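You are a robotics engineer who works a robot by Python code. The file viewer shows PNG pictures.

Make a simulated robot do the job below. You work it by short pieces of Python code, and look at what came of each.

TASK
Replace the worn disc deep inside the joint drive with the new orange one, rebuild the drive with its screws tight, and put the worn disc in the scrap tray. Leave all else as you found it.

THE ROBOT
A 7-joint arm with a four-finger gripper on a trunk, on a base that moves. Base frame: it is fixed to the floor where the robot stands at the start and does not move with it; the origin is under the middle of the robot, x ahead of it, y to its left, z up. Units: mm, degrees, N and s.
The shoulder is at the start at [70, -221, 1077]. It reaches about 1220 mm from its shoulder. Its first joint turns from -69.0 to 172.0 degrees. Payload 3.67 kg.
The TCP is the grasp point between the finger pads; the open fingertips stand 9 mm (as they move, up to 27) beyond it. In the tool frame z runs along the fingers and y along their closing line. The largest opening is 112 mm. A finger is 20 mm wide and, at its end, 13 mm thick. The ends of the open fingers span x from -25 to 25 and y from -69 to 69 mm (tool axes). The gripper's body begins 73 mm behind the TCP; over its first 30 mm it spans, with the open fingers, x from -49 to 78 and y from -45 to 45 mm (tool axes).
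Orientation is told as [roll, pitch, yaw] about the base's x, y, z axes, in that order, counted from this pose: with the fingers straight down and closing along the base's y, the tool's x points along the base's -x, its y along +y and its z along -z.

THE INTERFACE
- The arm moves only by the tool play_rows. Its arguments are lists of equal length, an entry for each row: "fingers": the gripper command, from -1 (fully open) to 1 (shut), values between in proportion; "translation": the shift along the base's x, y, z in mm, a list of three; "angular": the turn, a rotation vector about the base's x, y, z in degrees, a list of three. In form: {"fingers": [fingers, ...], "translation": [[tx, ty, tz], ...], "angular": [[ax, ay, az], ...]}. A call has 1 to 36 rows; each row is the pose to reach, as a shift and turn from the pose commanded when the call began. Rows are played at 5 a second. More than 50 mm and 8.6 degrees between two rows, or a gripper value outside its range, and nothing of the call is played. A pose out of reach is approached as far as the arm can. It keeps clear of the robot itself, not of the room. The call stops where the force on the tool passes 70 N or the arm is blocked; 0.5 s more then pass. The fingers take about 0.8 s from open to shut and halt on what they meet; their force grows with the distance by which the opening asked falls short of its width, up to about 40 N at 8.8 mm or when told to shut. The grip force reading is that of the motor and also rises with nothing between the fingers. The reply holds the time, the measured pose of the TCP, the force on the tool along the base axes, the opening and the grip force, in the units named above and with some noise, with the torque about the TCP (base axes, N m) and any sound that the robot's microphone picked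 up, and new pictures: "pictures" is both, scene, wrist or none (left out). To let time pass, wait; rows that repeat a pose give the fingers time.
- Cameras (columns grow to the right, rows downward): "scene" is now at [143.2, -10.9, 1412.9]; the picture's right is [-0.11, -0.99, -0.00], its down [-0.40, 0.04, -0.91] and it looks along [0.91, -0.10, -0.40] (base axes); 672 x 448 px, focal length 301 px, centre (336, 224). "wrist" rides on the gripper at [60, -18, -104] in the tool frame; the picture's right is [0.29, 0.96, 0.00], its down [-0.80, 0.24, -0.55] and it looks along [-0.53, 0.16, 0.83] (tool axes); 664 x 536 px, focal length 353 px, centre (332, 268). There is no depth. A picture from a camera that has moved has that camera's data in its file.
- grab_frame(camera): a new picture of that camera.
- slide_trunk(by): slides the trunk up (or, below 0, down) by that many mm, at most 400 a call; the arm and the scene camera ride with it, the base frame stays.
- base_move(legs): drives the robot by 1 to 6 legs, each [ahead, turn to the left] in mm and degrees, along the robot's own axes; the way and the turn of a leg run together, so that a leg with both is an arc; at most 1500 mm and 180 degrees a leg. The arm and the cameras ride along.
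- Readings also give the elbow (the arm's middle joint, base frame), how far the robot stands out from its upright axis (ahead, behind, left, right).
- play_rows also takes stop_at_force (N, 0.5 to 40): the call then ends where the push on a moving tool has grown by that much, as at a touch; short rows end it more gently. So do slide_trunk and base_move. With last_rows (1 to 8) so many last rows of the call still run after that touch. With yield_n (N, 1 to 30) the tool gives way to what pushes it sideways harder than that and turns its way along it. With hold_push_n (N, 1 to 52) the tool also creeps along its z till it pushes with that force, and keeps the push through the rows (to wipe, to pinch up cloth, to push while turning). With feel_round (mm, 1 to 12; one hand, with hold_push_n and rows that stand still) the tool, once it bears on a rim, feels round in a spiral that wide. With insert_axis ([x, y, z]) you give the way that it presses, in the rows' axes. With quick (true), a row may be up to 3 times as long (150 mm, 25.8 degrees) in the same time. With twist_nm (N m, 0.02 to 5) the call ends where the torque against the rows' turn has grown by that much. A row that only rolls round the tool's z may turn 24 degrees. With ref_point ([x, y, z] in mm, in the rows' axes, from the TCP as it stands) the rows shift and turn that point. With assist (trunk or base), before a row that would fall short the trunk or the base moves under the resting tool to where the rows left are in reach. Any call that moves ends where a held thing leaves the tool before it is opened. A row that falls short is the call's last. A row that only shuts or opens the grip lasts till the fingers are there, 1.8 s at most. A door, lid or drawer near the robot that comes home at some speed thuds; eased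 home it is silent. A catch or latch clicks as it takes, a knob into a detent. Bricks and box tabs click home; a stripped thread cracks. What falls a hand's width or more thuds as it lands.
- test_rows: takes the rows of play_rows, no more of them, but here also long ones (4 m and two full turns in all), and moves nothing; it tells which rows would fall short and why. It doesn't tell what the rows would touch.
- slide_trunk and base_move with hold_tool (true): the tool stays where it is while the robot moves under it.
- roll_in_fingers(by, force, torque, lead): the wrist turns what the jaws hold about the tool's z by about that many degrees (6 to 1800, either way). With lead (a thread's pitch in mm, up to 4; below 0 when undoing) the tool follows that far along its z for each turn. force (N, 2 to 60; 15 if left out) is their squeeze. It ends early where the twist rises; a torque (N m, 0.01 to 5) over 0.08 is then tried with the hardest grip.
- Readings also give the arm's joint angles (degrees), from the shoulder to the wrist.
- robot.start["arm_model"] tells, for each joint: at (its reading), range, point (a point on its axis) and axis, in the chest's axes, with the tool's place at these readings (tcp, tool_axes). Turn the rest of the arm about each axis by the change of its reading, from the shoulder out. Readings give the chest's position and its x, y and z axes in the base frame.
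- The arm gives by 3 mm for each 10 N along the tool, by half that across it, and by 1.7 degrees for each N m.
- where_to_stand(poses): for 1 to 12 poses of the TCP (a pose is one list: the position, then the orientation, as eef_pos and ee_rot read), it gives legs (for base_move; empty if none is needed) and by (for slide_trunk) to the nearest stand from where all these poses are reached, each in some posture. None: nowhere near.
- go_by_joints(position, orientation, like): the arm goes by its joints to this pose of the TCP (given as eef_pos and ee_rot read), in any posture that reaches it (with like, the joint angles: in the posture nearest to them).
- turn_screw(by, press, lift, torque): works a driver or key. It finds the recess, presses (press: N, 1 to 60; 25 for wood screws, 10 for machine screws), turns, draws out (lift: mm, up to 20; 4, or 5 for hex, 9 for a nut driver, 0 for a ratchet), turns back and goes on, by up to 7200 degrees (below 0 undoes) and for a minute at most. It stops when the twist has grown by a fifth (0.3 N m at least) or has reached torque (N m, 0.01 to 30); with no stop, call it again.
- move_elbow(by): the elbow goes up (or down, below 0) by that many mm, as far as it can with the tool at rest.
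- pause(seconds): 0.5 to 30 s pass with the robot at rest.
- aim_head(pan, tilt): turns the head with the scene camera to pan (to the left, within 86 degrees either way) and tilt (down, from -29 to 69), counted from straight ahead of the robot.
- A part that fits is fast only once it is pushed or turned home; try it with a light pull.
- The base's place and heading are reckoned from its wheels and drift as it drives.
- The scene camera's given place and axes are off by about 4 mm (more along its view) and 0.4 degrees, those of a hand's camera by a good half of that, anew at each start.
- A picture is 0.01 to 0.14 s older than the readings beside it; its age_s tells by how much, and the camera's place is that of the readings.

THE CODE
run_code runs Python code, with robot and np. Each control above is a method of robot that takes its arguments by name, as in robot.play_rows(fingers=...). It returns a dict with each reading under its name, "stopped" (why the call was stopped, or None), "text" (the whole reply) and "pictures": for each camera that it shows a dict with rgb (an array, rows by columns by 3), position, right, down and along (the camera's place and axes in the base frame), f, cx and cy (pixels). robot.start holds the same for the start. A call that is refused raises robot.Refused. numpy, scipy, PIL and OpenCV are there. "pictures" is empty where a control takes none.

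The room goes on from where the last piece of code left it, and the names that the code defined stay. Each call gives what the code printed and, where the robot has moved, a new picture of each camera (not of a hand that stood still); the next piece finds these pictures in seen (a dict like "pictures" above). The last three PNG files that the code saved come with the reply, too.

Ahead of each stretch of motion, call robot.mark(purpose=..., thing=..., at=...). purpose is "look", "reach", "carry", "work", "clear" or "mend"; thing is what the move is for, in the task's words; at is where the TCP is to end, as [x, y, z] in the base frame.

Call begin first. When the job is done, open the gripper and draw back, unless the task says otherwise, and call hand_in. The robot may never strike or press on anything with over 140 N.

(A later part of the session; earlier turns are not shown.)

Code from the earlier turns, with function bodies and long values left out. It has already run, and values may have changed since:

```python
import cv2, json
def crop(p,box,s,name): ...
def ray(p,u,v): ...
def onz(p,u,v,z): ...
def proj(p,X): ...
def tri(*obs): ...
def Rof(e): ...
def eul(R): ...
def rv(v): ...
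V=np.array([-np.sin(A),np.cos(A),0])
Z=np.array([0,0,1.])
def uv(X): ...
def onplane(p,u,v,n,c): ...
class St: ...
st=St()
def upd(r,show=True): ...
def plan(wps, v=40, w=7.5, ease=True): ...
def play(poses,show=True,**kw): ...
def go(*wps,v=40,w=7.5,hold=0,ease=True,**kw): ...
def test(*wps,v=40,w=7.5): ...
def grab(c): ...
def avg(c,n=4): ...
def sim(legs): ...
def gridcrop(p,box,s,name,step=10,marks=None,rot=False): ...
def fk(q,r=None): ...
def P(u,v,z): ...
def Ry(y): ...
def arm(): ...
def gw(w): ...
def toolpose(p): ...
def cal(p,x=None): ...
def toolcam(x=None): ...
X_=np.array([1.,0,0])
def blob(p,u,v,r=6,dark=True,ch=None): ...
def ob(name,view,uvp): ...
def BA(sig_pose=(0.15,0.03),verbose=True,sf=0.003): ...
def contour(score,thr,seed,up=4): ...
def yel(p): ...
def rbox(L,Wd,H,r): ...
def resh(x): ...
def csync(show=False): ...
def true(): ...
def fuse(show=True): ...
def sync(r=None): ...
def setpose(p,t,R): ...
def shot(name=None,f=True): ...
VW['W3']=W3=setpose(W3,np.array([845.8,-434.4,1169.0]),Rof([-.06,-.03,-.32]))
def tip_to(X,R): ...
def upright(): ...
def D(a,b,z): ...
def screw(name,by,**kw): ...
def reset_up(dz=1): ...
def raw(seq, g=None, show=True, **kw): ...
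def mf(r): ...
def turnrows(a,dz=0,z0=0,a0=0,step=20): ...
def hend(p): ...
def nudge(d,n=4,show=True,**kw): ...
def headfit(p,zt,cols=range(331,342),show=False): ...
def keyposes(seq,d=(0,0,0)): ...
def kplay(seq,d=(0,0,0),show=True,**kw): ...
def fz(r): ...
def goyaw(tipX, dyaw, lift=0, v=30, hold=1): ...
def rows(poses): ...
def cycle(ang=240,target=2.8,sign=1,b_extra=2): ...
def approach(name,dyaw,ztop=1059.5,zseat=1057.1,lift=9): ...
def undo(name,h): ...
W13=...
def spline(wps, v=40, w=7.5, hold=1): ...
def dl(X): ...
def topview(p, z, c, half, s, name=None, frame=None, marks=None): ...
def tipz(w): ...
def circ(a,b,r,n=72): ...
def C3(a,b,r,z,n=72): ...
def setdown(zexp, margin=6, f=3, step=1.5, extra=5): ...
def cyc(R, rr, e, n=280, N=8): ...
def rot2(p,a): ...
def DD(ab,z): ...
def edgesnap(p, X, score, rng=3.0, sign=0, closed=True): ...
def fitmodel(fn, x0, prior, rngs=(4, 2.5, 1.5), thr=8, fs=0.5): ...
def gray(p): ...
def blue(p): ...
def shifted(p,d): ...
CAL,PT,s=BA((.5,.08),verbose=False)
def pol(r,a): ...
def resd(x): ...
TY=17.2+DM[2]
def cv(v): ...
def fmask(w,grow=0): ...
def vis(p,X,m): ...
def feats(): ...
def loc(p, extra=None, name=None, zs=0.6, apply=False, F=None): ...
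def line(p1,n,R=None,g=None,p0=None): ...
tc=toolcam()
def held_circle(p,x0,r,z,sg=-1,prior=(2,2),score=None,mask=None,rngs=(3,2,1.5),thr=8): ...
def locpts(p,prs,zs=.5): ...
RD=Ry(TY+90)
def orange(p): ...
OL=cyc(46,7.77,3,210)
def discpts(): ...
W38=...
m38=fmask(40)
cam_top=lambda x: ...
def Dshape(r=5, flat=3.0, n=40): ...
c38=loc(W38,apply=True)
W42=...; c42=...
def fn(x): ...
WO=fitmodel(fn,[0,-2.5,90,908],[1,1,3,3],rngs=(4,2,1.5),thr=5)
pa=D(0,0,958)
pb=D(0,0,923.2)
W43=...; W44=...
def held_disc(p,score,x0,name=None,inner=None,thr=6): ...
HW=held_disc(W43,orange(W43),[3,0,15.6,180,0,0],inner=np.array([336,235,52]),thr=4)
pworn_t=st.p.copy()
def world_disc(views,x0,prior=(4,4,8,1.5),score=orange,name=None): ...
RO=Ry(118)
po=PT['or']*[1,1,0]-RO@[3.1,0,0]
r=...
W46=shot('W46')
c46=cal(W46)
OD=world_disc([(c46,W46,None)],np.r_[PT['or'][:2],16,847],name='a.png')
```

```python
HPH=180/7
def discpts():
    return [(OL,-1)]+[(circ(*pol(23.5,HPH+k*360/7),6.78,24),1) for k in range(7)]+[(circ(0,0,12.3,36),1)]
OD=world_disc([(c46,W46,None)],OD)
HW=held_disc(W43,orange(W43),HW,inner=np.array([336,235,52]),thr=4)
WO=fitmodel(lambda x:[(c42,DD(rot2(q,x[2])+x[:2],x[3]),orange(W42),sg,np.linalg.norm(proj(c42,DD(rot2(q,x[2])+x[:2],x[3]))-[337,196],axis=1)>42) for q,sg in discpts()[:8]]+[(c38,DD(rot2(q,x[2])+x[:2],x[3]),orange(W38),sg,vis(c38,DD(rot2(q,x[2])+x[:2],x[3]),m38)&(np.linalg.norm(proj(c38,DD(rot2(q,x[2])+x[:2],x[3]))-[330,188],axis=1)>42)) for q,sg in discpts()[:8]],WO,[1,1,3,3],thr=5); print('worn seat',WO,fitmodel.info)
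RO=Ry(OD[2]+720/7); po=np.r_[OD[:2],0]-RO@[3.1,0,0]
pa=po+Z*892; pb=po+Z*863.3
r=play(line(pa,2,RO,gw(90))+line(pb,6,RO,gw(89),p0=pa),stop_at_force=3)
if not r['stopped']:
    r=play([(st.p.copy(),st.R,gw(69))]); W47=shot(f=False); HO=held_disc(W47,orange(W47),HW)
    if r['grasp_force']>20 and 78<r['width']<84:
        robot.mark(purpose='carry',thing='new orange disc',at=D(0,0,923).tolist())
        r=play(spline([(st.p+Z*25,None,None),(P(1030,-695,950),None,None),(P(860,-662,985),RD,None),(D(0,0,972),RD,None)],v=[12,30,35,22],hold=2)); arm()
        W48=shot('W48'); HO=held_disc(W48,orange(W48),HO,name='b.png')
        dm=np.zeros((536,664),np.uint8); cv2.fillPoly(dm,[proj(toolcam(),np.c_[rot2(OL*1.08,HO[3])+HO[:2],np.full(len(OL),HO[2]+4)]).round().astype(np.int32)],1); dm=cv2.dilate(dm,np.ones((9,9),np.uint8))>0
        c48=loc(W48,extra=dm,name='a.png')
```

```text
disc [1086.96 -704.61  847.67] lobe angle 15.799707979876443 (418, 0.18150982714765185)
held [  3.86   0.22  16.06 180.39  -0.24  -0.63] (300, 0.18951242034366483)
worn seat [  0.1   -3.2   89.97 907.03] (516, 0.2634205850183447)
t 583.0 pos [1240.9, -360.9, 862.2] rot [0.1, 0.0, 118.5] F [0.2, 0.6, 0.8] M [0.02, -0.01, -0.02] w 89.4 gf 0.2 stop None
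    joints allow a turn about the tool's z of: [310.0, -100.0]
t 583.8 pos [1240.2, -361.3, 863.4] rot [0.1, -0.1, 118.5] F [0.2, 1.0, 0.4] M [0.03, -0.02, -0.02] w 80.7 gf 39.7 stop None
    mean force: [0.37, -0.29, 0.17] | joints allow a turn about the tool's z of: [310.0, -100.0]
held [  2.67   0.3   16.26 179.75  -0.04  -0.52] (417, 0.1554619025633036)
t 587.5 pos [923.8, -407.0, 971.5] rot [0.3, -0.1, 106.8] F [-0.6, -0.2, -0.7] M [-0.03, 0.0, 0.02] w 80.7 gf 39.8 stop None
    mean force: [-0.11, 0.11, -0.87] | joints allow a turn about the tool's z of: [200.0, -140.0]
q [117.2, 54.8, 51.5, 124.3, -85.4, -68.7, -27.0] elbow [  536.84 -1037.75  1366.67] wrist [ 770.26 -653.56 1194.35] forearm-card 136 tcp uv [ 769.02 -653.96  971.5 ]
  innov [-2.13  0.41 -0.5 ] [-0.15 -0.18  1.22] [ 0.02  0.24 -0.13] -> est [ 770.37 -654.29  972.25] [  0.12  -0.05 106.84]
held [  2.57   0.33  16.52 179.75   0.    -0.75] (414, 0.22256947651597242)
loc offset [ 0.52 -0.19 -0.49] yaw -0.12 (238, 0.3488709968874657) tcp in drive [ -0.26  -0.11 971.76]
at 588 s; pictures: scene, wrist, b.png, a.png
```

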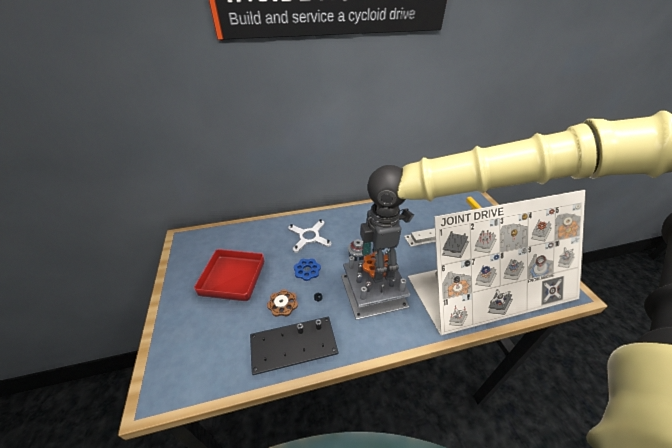

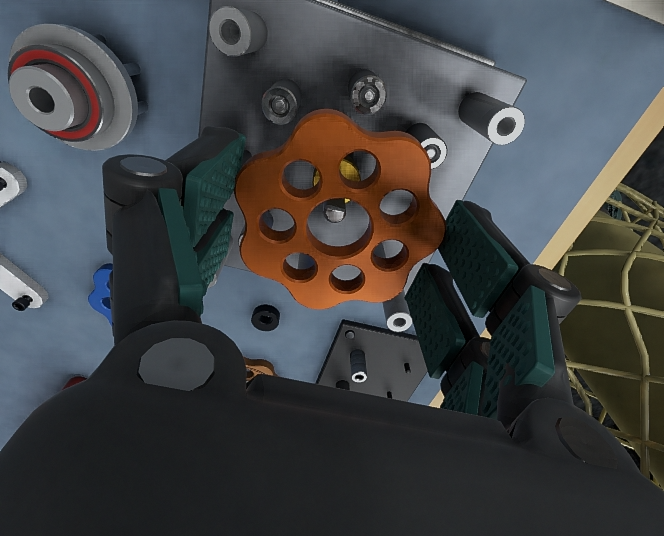

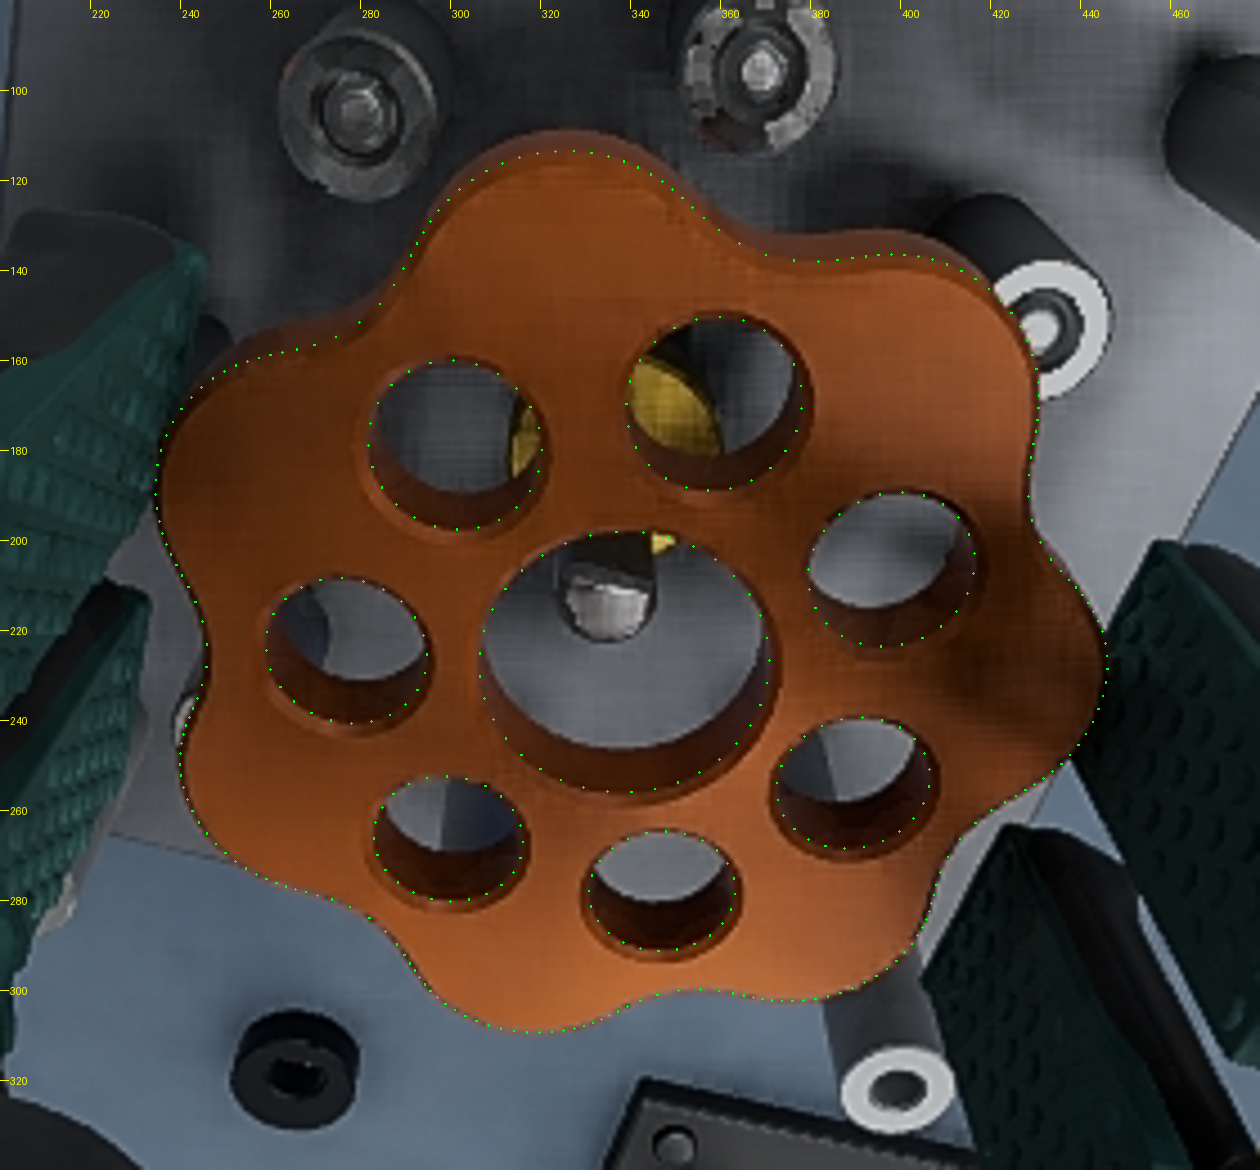

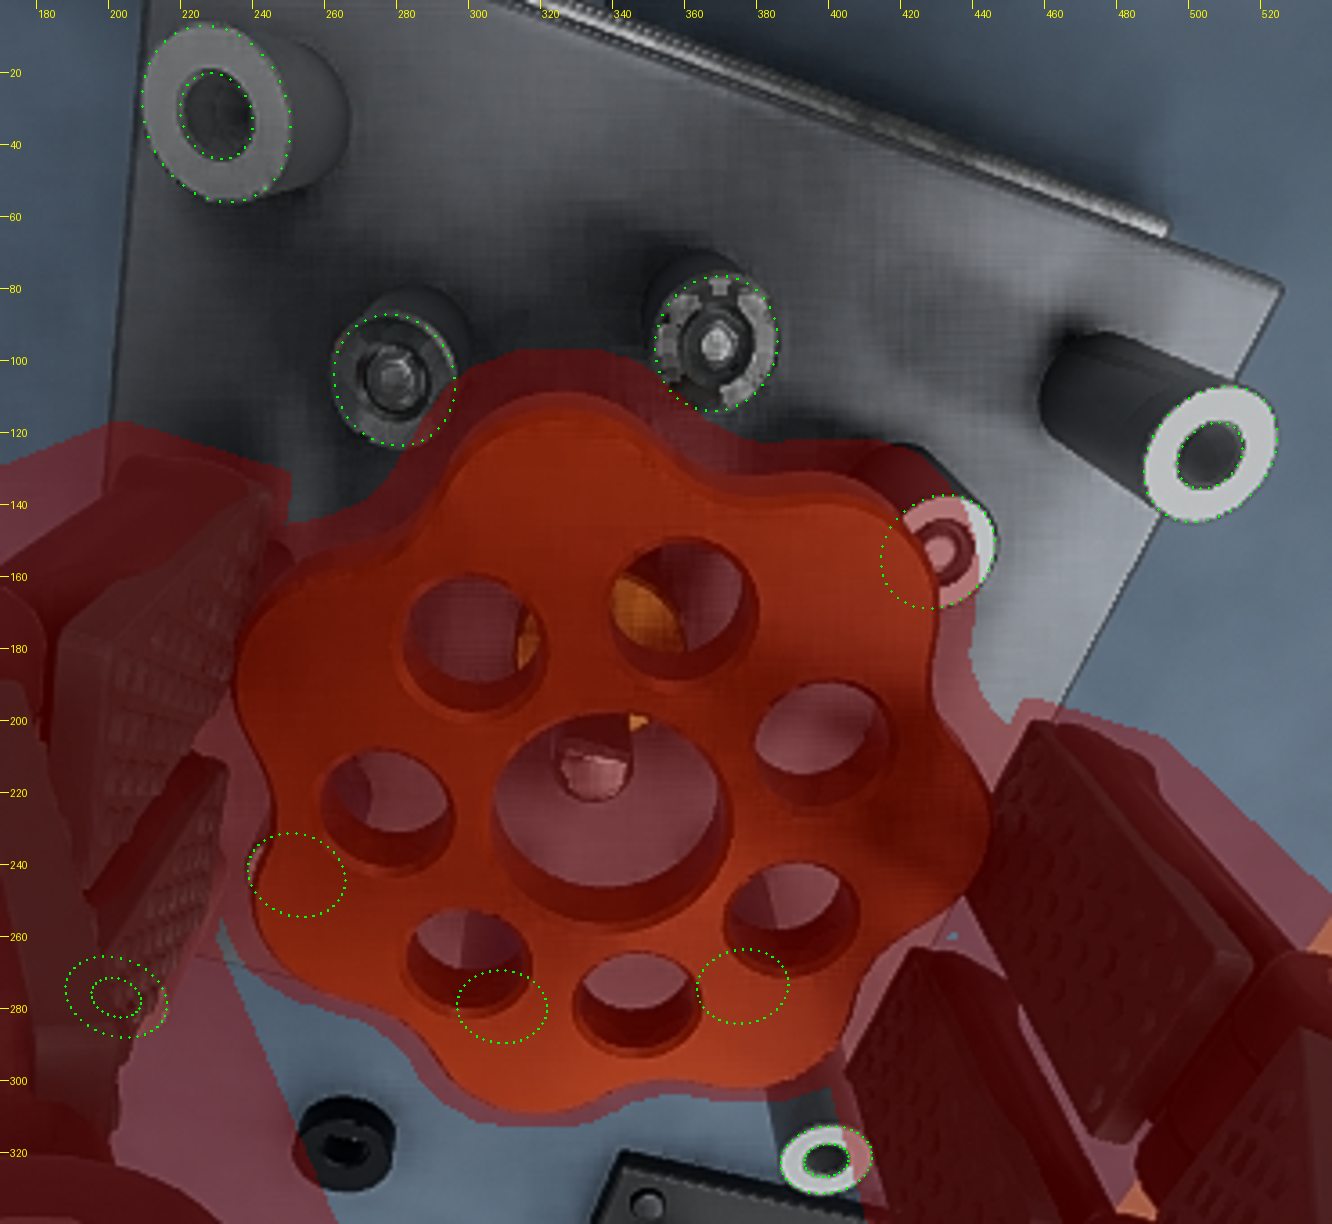

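```python
def discmask(H):
    dm=np.zeros((536,664),np.uint8); cv2.fillPoly(dm,[proj(toolcam(),np.c_[rot2(OL*1.05,H[3])+H[:2],np.full(len(OL),H[2]+4)]).round().astype(np.int32)],1); return cv2.dilate(dm,np.ones((9,9),np.uint8))>0
c48=loc(W48,extra=dm,apply=True)
RI=Ry(TY+90-.25)
def over(ab,H,R,z): return DD(ab,z)[0]-(R@np.r_[H[:2],0])*[1,1,0]
seatO=[-.12,-3.05]
r=play(line(over(seatO,HO,RI,964),2,RI)+line(over(seatO,HO,RI,953.5),3,RI,p0=over(seatO,HO,RI,964))+[(over(seatO,HO,RI,953.5),RI,st.g)],stop_at_force=3)
W49=shot(); c49=loc(W49,extra=dm,name='a.png'); H=held_disc(W49,orange(W49),HO)
print('disc in drive',dl(c49['t']+c49['R']@H[:3]),'angle',eul(c49['R'])[2]-TY-(H[3]-180))
```

```text
loc offset [ 0.52 -0.19 -0.49] yaw -0.12 (238, 0.3488709968874657) tcp in drive [ -0.26  -0.11 971.76]
t 588.9 pos [924.9, -405.7, 951.5] rot [-0.2, 0.0, 106.8] F [0.4, 1.1, -0.7] M [-0.01, -0.04, 0.0] w 80.7 gf 39.7 stop None
    joints allow a turn about the tool's z of: [200.0, -140.0]
  innov [-0.93  1.82 -2.  ] [0.88 0.16 0.67] [ 0.03 -0.21  0.16] -> est [ 771.38 -654.69  953.39] [ -0.08   0.01 106.71]
loc offset [ 0.43  0.17 -0.52] yaw 0.00 (247, 0.43153540556102343) tcp in drive [  0.65  -0.16 952.87]
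held [  2.59   0.31  16.46 179.75   0.07  -0.69] (413, 0.20842113665134937)
disc in drive [  0.35  -2.75 936.42] angle 90.06344531195488
at 589 s; pictures: scene, wrist, a.png
```

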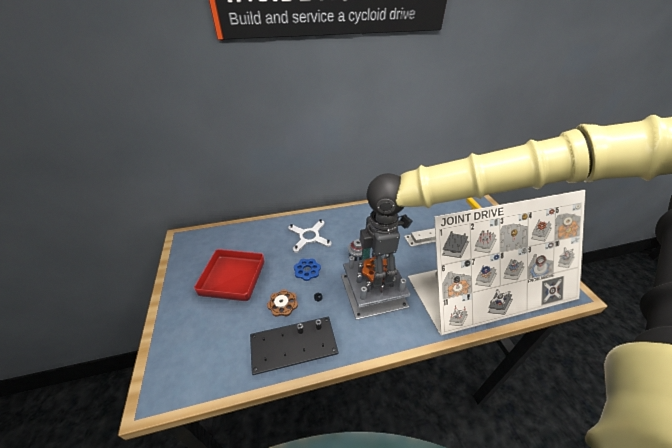

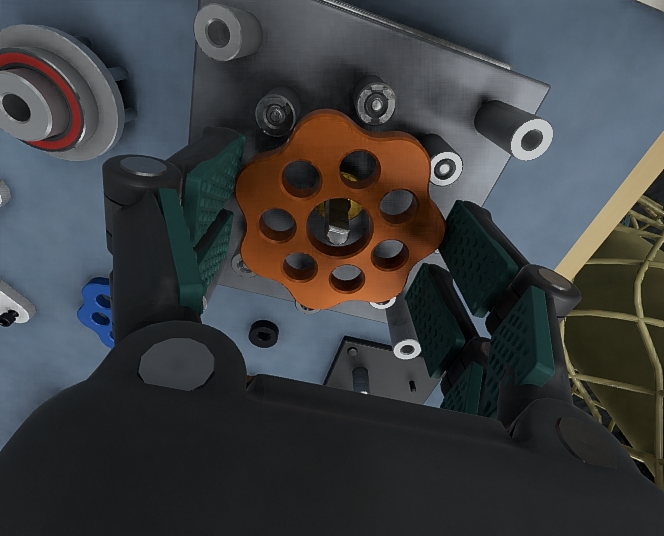

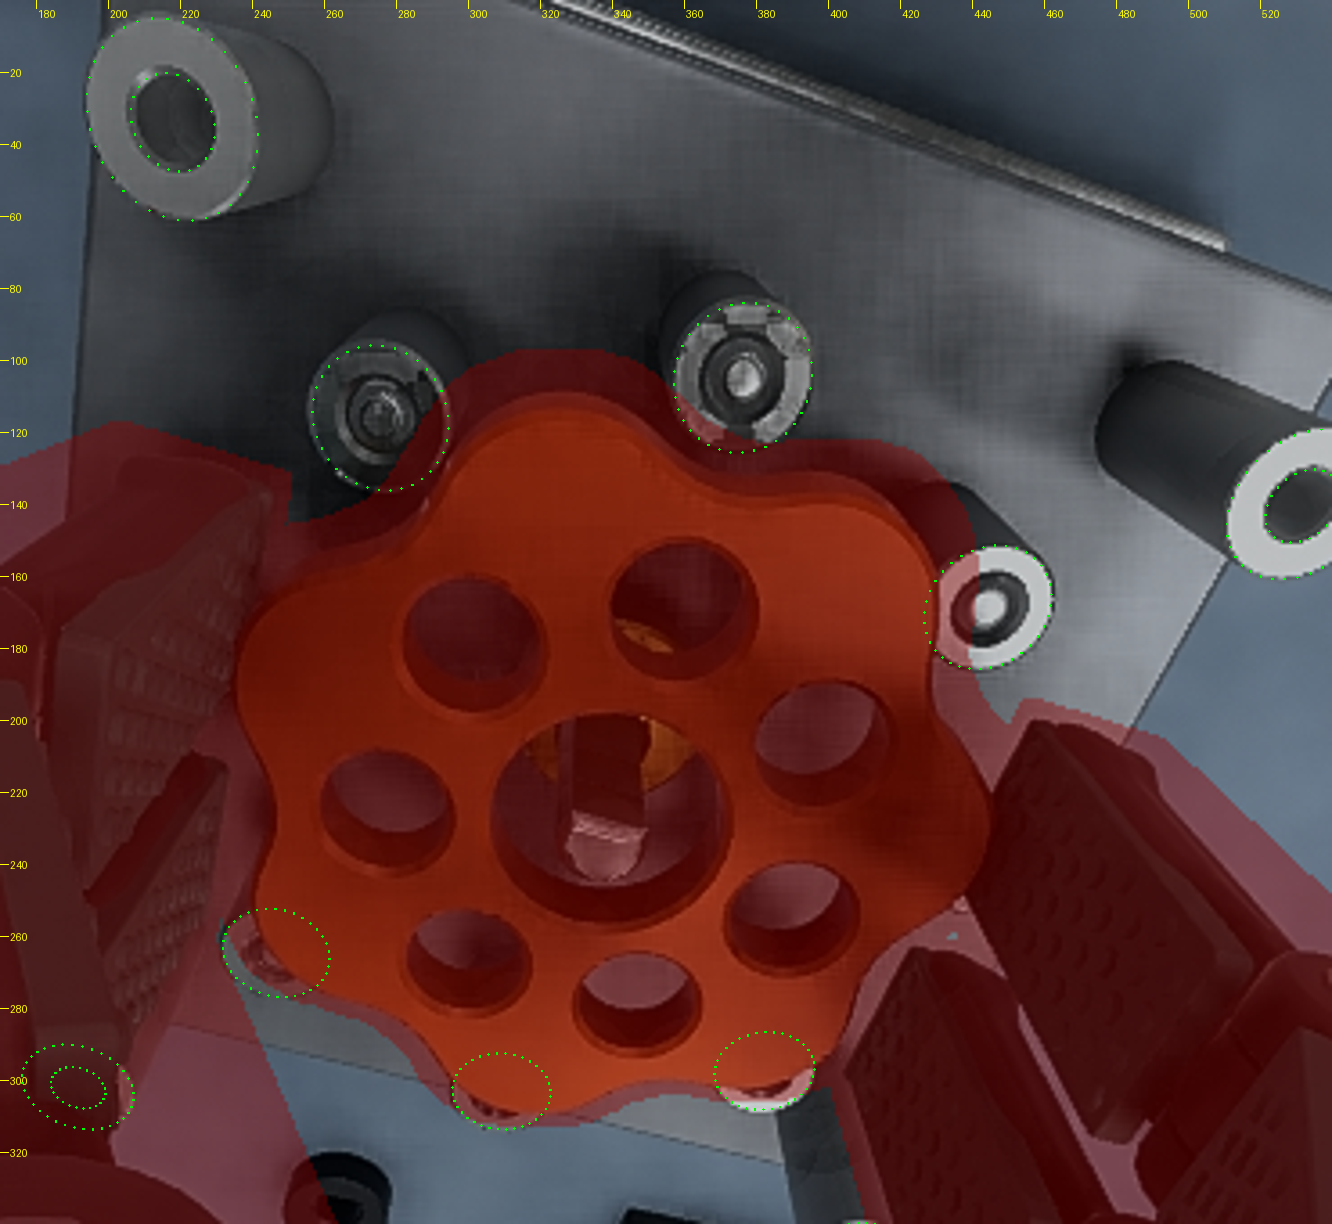

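```python
st.p=st.p+(c49['t']-toolpose(W49)[0])*[1,1,.6]
cur=c49['t']+c49['R']@H[:3]; d=(DD(seatO,0)[0]-cur)*[1,1,0]*.85
p0=st.p+d
r=play([(np.r_[p0[:2],z],st.R,st.g) for z in list(np.arange(952,924,-2.))+[923.6,923.2,923.2,923.2]],stop_at_force=4); print(mf(r),uv(st.p))
W50=shot(f=False); c50=loc(W50,extra=dm); H=held_disc(W50,orange(W50),HO)
print('disc in drive',dl(c50['t']+c50['R']@H[:3]),'angle',eul(c50['R'])[2]-TY-(H[3]-180)); gridcrop(W50,(200,80,480,340),4.5,'a.png',20)
```

```text
t 592.7 pos [926.0, -407.5, 924.4] rot [-0.2, 0.0, 106.8] F [0.5, -0.2, -0.4] M [-0.02, -0.01, 0.01] w 80.7 gf 39.5 stop None
    mean force: [0.28, -0.25, -0.31] | joints allow a turn about the tool's z of: [190.0, -140.0]
[ 0.28 -0.25 -0.31] [ 771.41 -654.78  923.2 ]
loc offset [ 0.35 -0.04  0.25] yaw 0.11 (230, 0.7056657202775203) tcp in drive [  0.6   -0.45 923.45]
held [  2.54   0.36  16.52 179.76   0.1   -0.62] (376, 0.18169088539937395)
disc in drive [  0.26  -2.99 906.93] angle 90.16007526053382
at 593 s; pictures: scene, wrist, a.png
```

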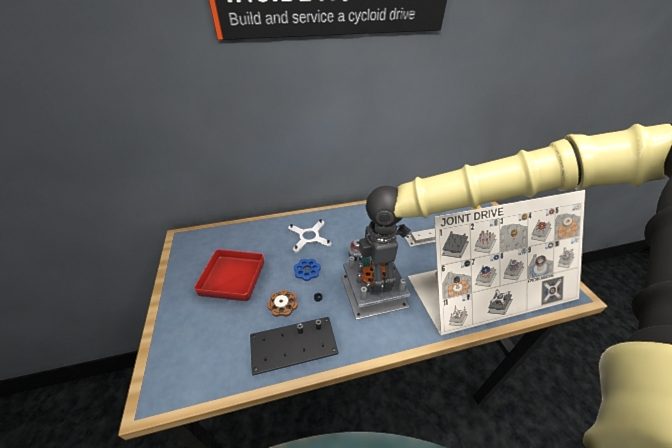

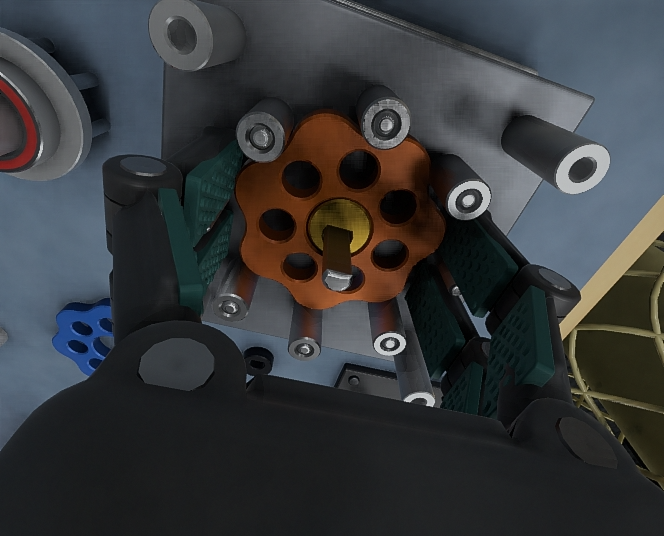

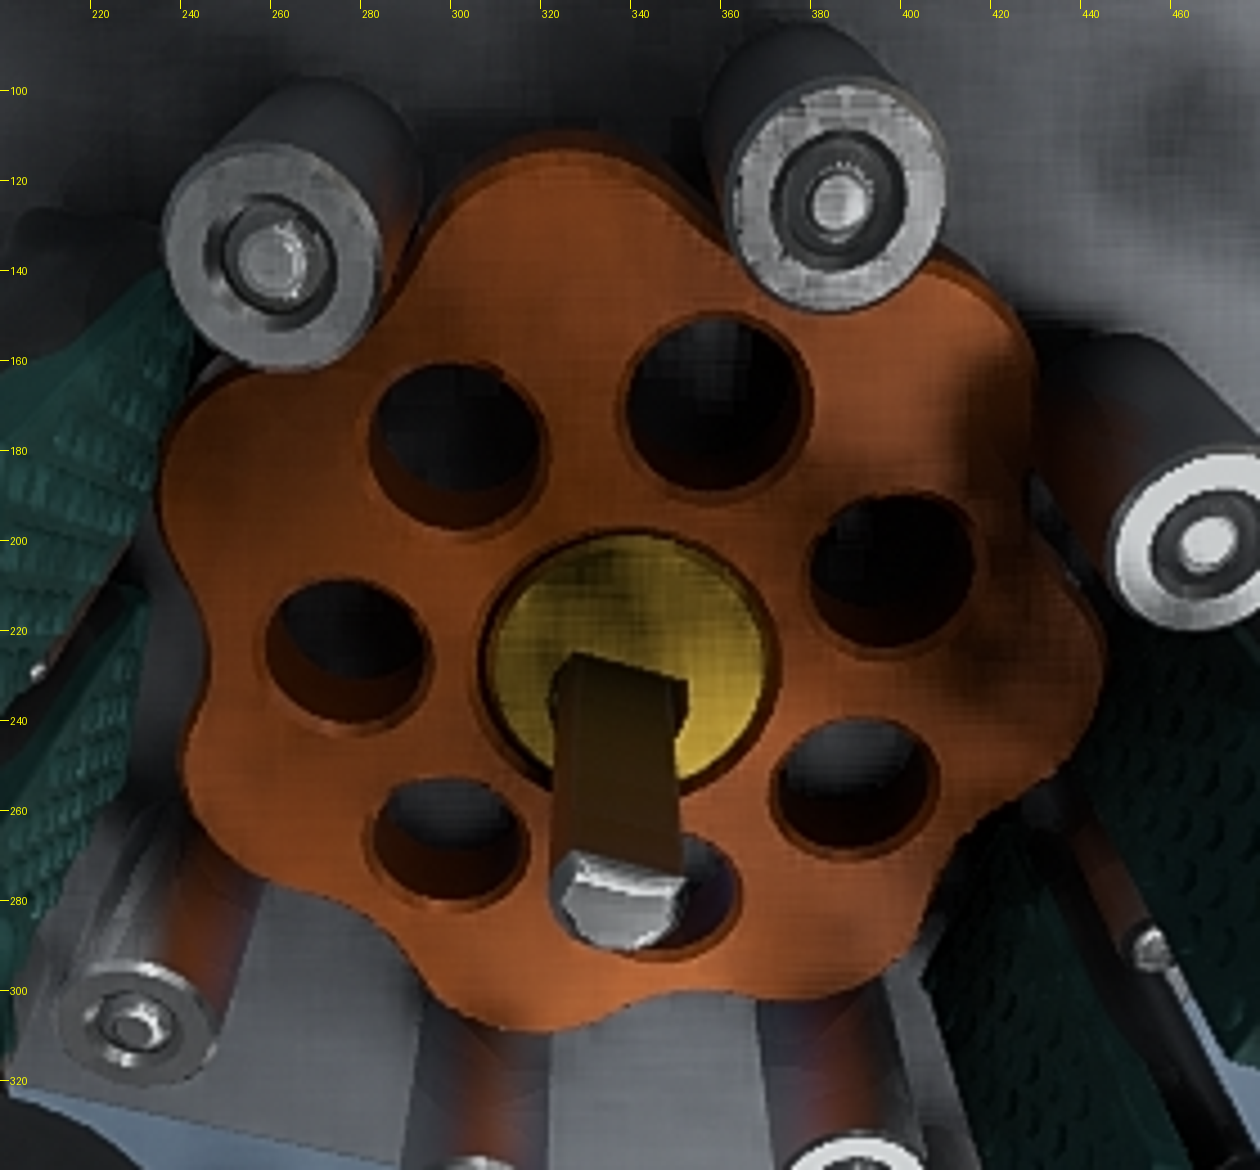

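```python
print([onplane(tc,*a,X_,24.5) for a in [(289,144.5),(252,137),(249,148),(238,158),(228,169)]])
robot.mark(purpose='work',thing='new orange disc: press home',at=(st.p-Z*1.3).tolist())
r=nudge(-Z*1.4,3); zs=st.p[2]+.3*fz(r); print('seat',zs)
robot.mark(purpose='clear',thing='new orange disc',at=(st.p+Z*45).tolist())
r=play([(st.p+Z*1,st.R,gw(89))]*3,show=False); W51=shot(f=False)
RS=Ry(TY+60); ps=pworn_t*[1,1,0]+V*-.9
robot.mark(purpose='reach',thing='spacer',at=(ps+Z*878).tolist())
r=play(spline([(st.p+Z*20,None,None),(st.p+Z*48,None,None),(P(780,-540,978),Ry(TY+75),gw(70)),(P(788,-420,945),RS,gw(54)),(ps+Z*905,RS,gw(50))],v=[10,15,30,30,18],hold=2)); arm()
W52=shot('W52'); c52=cal(W52); g52=gray(W52); m52=fmask(50)
def wc(x,r,z,n=60): return np.c_[circ(x[0],x[1],r,n),np.full(n,z)]
WD=fitmodel(lambda x:[(c52,X,orange(W52),sg,vis(c52,X,m52)&(np.linalg.norm(proj(c52,X)-proj(c52,ps+Z*853),axis=1)>46)) for X,sg in [(np.c_[rot2(q,x[2])+x[:2],np.full(len(q),x[3])],sg) for q,sg in discpts()[:8]]],np.r_[(pworn_t+V*-3.9)[:2],107,847.3],[3,3,4,1],thr=4); print('worn',uv(np.r_[WD[:2],WD[3]]),WD[2],fitmodel.info)
fn=lambda x:[(c52,wc(x,18,x[2]),g52,-1,None),(c52,wc(x,6.2,x[2],30),g52,1,None)]
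SPX=fitmodel(fn,np.r_[ps[:2],853.4],[3,3,.5],rngs=(5,3,1.5)); print('spacer',uv(SPX),fitmodel.info)
gridcrop(W52,(240,80,440,280),6,'a.png',20,marks=[proj(c52,f[1]) for f in fn(SPX)]); gridcrop(W51,(200,80,480,340),4,'b.png',20)
```

```text
[array([ 24.5 , -25.35,  27.76]), array([ 24.5 , -38.08,  23.42]), array([ 24.5 , -36.67,  11.05]), array([ 24.5 , -37.6 ,  -0.53]), array([ 24.5 , -37.99, -10.75])]
t 593.4 cmd [ 771.41 -654.78  921.8 ] meas [ 770.42 -655.21  924.3 ] [0.0, -0.1, 106.8] F [ 0.97 -0.03  3.25] M [-0.01, 0.12, -0.02] w 80.7  
seat 922.7750000000001
t 597.8 pos [870.7, -156.4, 904.7] rot [0.3, 0.3, 77.2] F [0.0, 0.7, -0.4] M [-0.03, 0.01, 0.01] w 50.3 gf 0.0 stop None
    mean force: [-0.32, -0.04, -0.04] | joints allow a turn about the tool's z of: [150.0, -190.0]
q [106.9, 24.0, 57.0, 114.1, -85.1, -60.5, 23.6] elbow [ 711.45 -812.7  1362.52] wrist [ 789.61 -399.53 1128.1 ] forearm-card 209 tcp uv [ 789.73 -398.63  904.7 ]
  innov [ 0.04  1.94 -0.3 ] [-0.13 -0.53  1.59] [-0.17  0.27  0.33] -> est [ 789.67 -400.2   905.33] [ 0.1   0.1  77.04]
worn [ 790.01 -403.42  847.67] 106.88082740019621 (228, 0.28707607740407826)
spacer [ 790.58 -399.81  852.9 ] (93, 0.33326988170135885)
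at 598 s; pictures: scene, wrist, a.png, b.png
```

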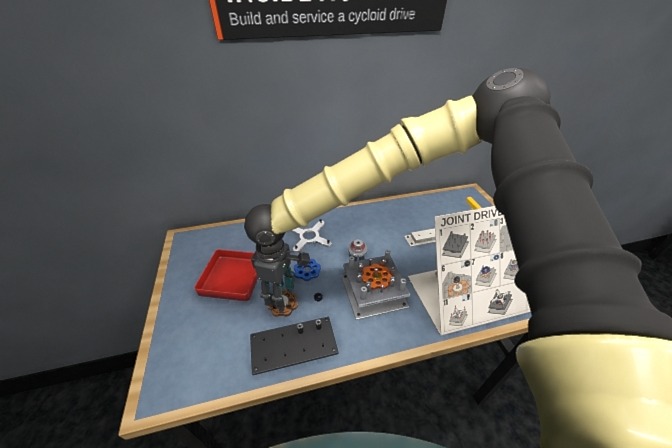

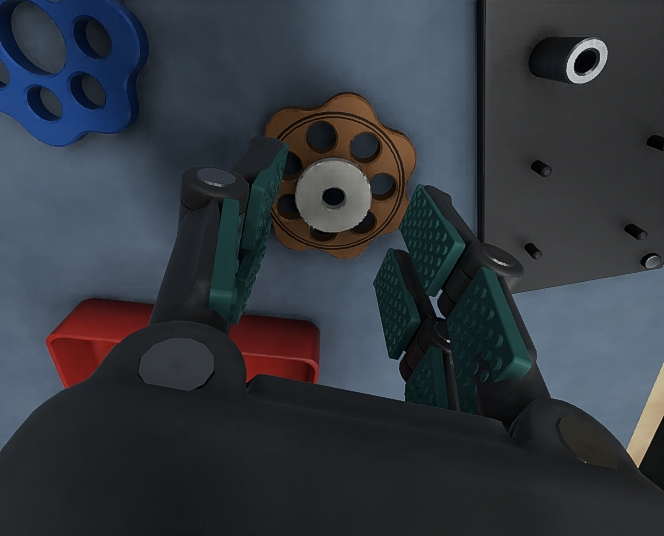

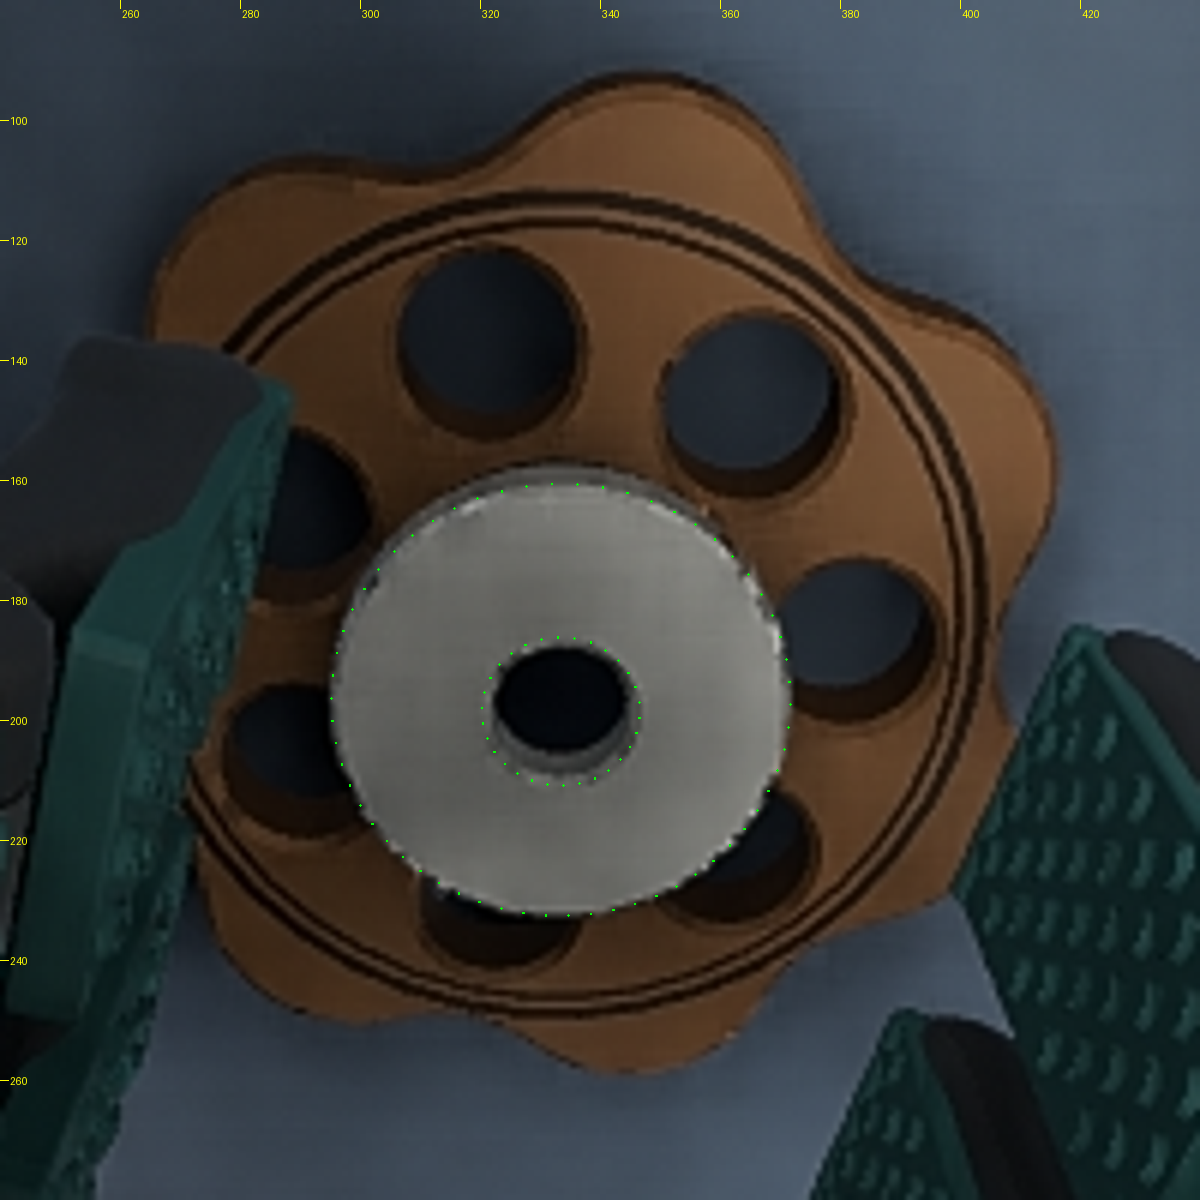

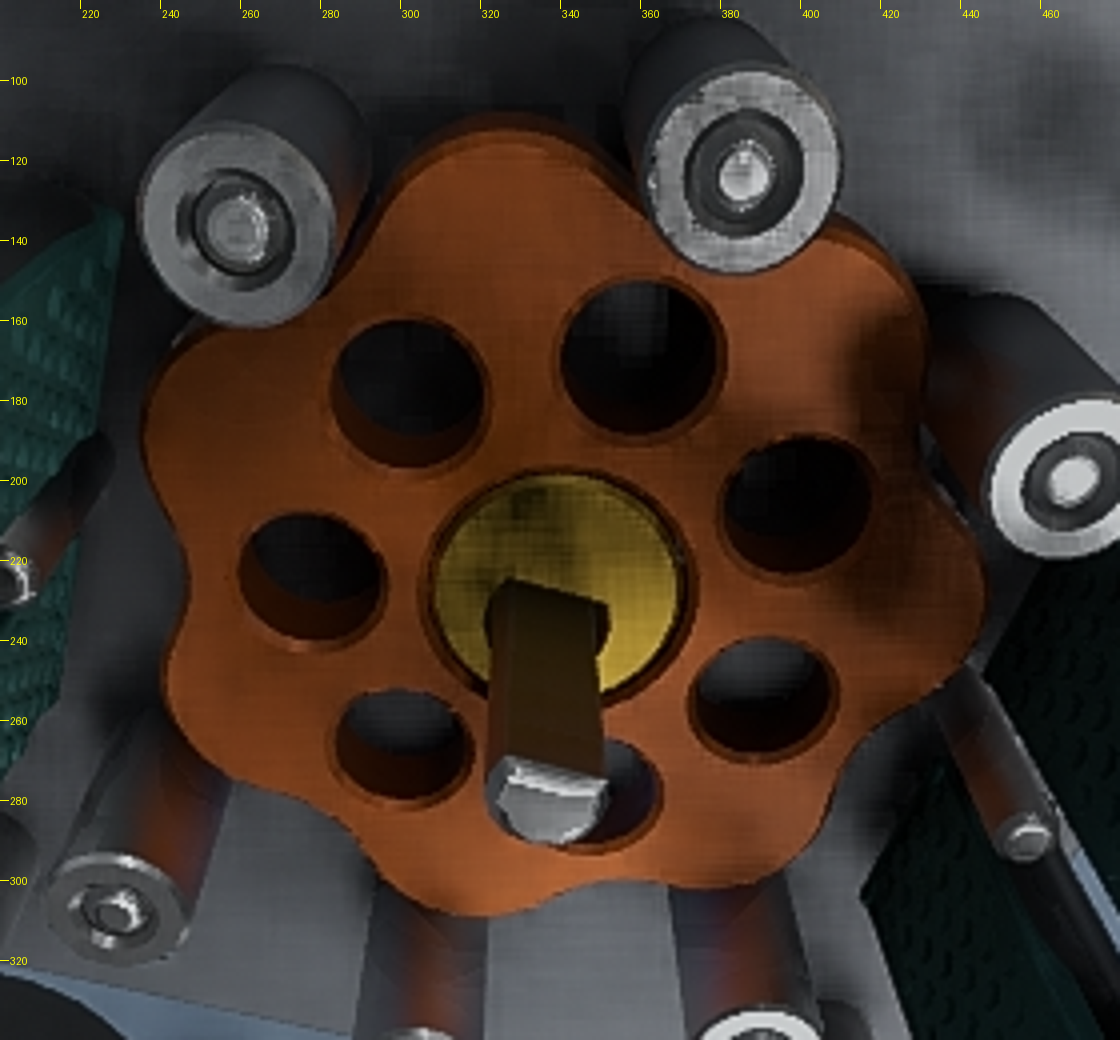

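```python
ps=np.r_[SPX[:2],0]+(c52['position']-SPX)*[1,1,0]*(.5/157)
r=play(line(ps+Z*895,2,RS,gw(46))+line(ps+Z*878.6,5,RS,gw(44),p0=ps+Z*895),stop_at_force=2.5)
if not r['stopped']:
    r=play([(st.p.copy(),st.R,gw(28))]); W53=shot(f=False); psp=st.p.copy()
    def held_spacer(p,x0,z=None):
        g=gray(p); m=fmask(p['w'])&~fmask(p['w']+14)|fmask(p['w']+3)
        def fn(x):
            A=np.c_[circ(x[0],x[1],17.9,60),np.full(60,x[2])]; B=np.c_[circ(x[0],x[1],5.6,30),np.full(30,x[2]+.5)]
            return [(tc,A,g,-1,np.abs(A[:,1])<13),(tc,B,g,1,B[:,0]>x[0]-1)]
        x=fitmodel(fn,x0,[2,2,.4],rngs=(3,2,1.5)); print('spacer in tool',x,fitmodel.info); return x,fn
    tc=toolcam(); HS,fn=held_spacer(W53,[0,0,25.2])
    if r['grasp_force']>12 and 31<r['width']<37:
        robot.mark(purpose='carry',thing='spacer',at=D(0,0,938.5).tolist())
        r=play(spline([(st.p+Z*25,None,None),(P(787,-440,960),None,None),(P(776,-600,990),None,None),(D(0,0,978),RS,None)],v=[12,28,30,18],hold=2)); arm()
        W54=shot('W54'); HS,fn=held_spacer(W54,HS)
        sm=np.zeros((536,664),np.uint8); cv2.circle(sm,(335,222),56,1,-1); sm=sm>0
        c54=loc(W54,extra=sm,name='a.png'); gridcrop(W54,(270,150,400,280),9,'b.png',marks=[proj(tc,f[1]) for f in fn(HS)])
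```

```text
t 599.7 pos [868.8, -157.6, 879.0] rot [-0.2, 0.1, 76.8] F [0.4, -0.5, -0.5] M [0.04, 0.01, 0.01] w 43.7 gf 0.1 stop None
    joints allow a turn about the tool's z of: [150.0, -190.0]
t 600.2 pos [869.0, -157.7, 878.8] rot [-0.2, 0.1, 76.8] F [0.3, 0.3, -1.1] M [0.02, 0.02, -0.04] w 33.2 gf 18.7 stop None
    mean force: [0.14, 0.3, 0.26] | joints allow a turn about the tool's z of: [150.0, -190.0]
spacer in tool [ 0.05  0.16 24.21] (50, 0.2620440369245408)
t 603.7 pos [924.7, -406.5, 977.0] rot [-0.3, 0.0, 76.8] F [0.3, -0.5, -0.1] M [0.01, -0.02, -0.02] w 33.2 gf 18.7 stop None
    mean force: [0.51, -0.31, -0.56] | joints allow a turn about the tool's z of: [170.0, -170.0]
q [118.7, 54.5, 50.5, 124.5, -85.0, -68.4, 3.0] elbow [  534.71 -1035.79  1373.18] wrist [ 768.81 -652.84 1199.01] forearm-card 141 tcp uv [ 770.03 -653.73  977.  ]
  innov [-1.13  0.63 -1.  ] [-0.76 -0.52  0.57] [-0.09 -0.21 -0.05] -> est [ 770.6  -654.33  977.87] [-0.1   0.02 76.88]
spacer in tool [ 0.24  0.38 24.12] (46, 0.3253774031819883)
loc offset [ 0.35 -0.28  0.27] yaw -0.00 (200, 0.42550460408514246) tcp in drive [ -0.21  -0.24 978.14]
at 604 s; pictures: scene, wrist, a.png, b.png
```

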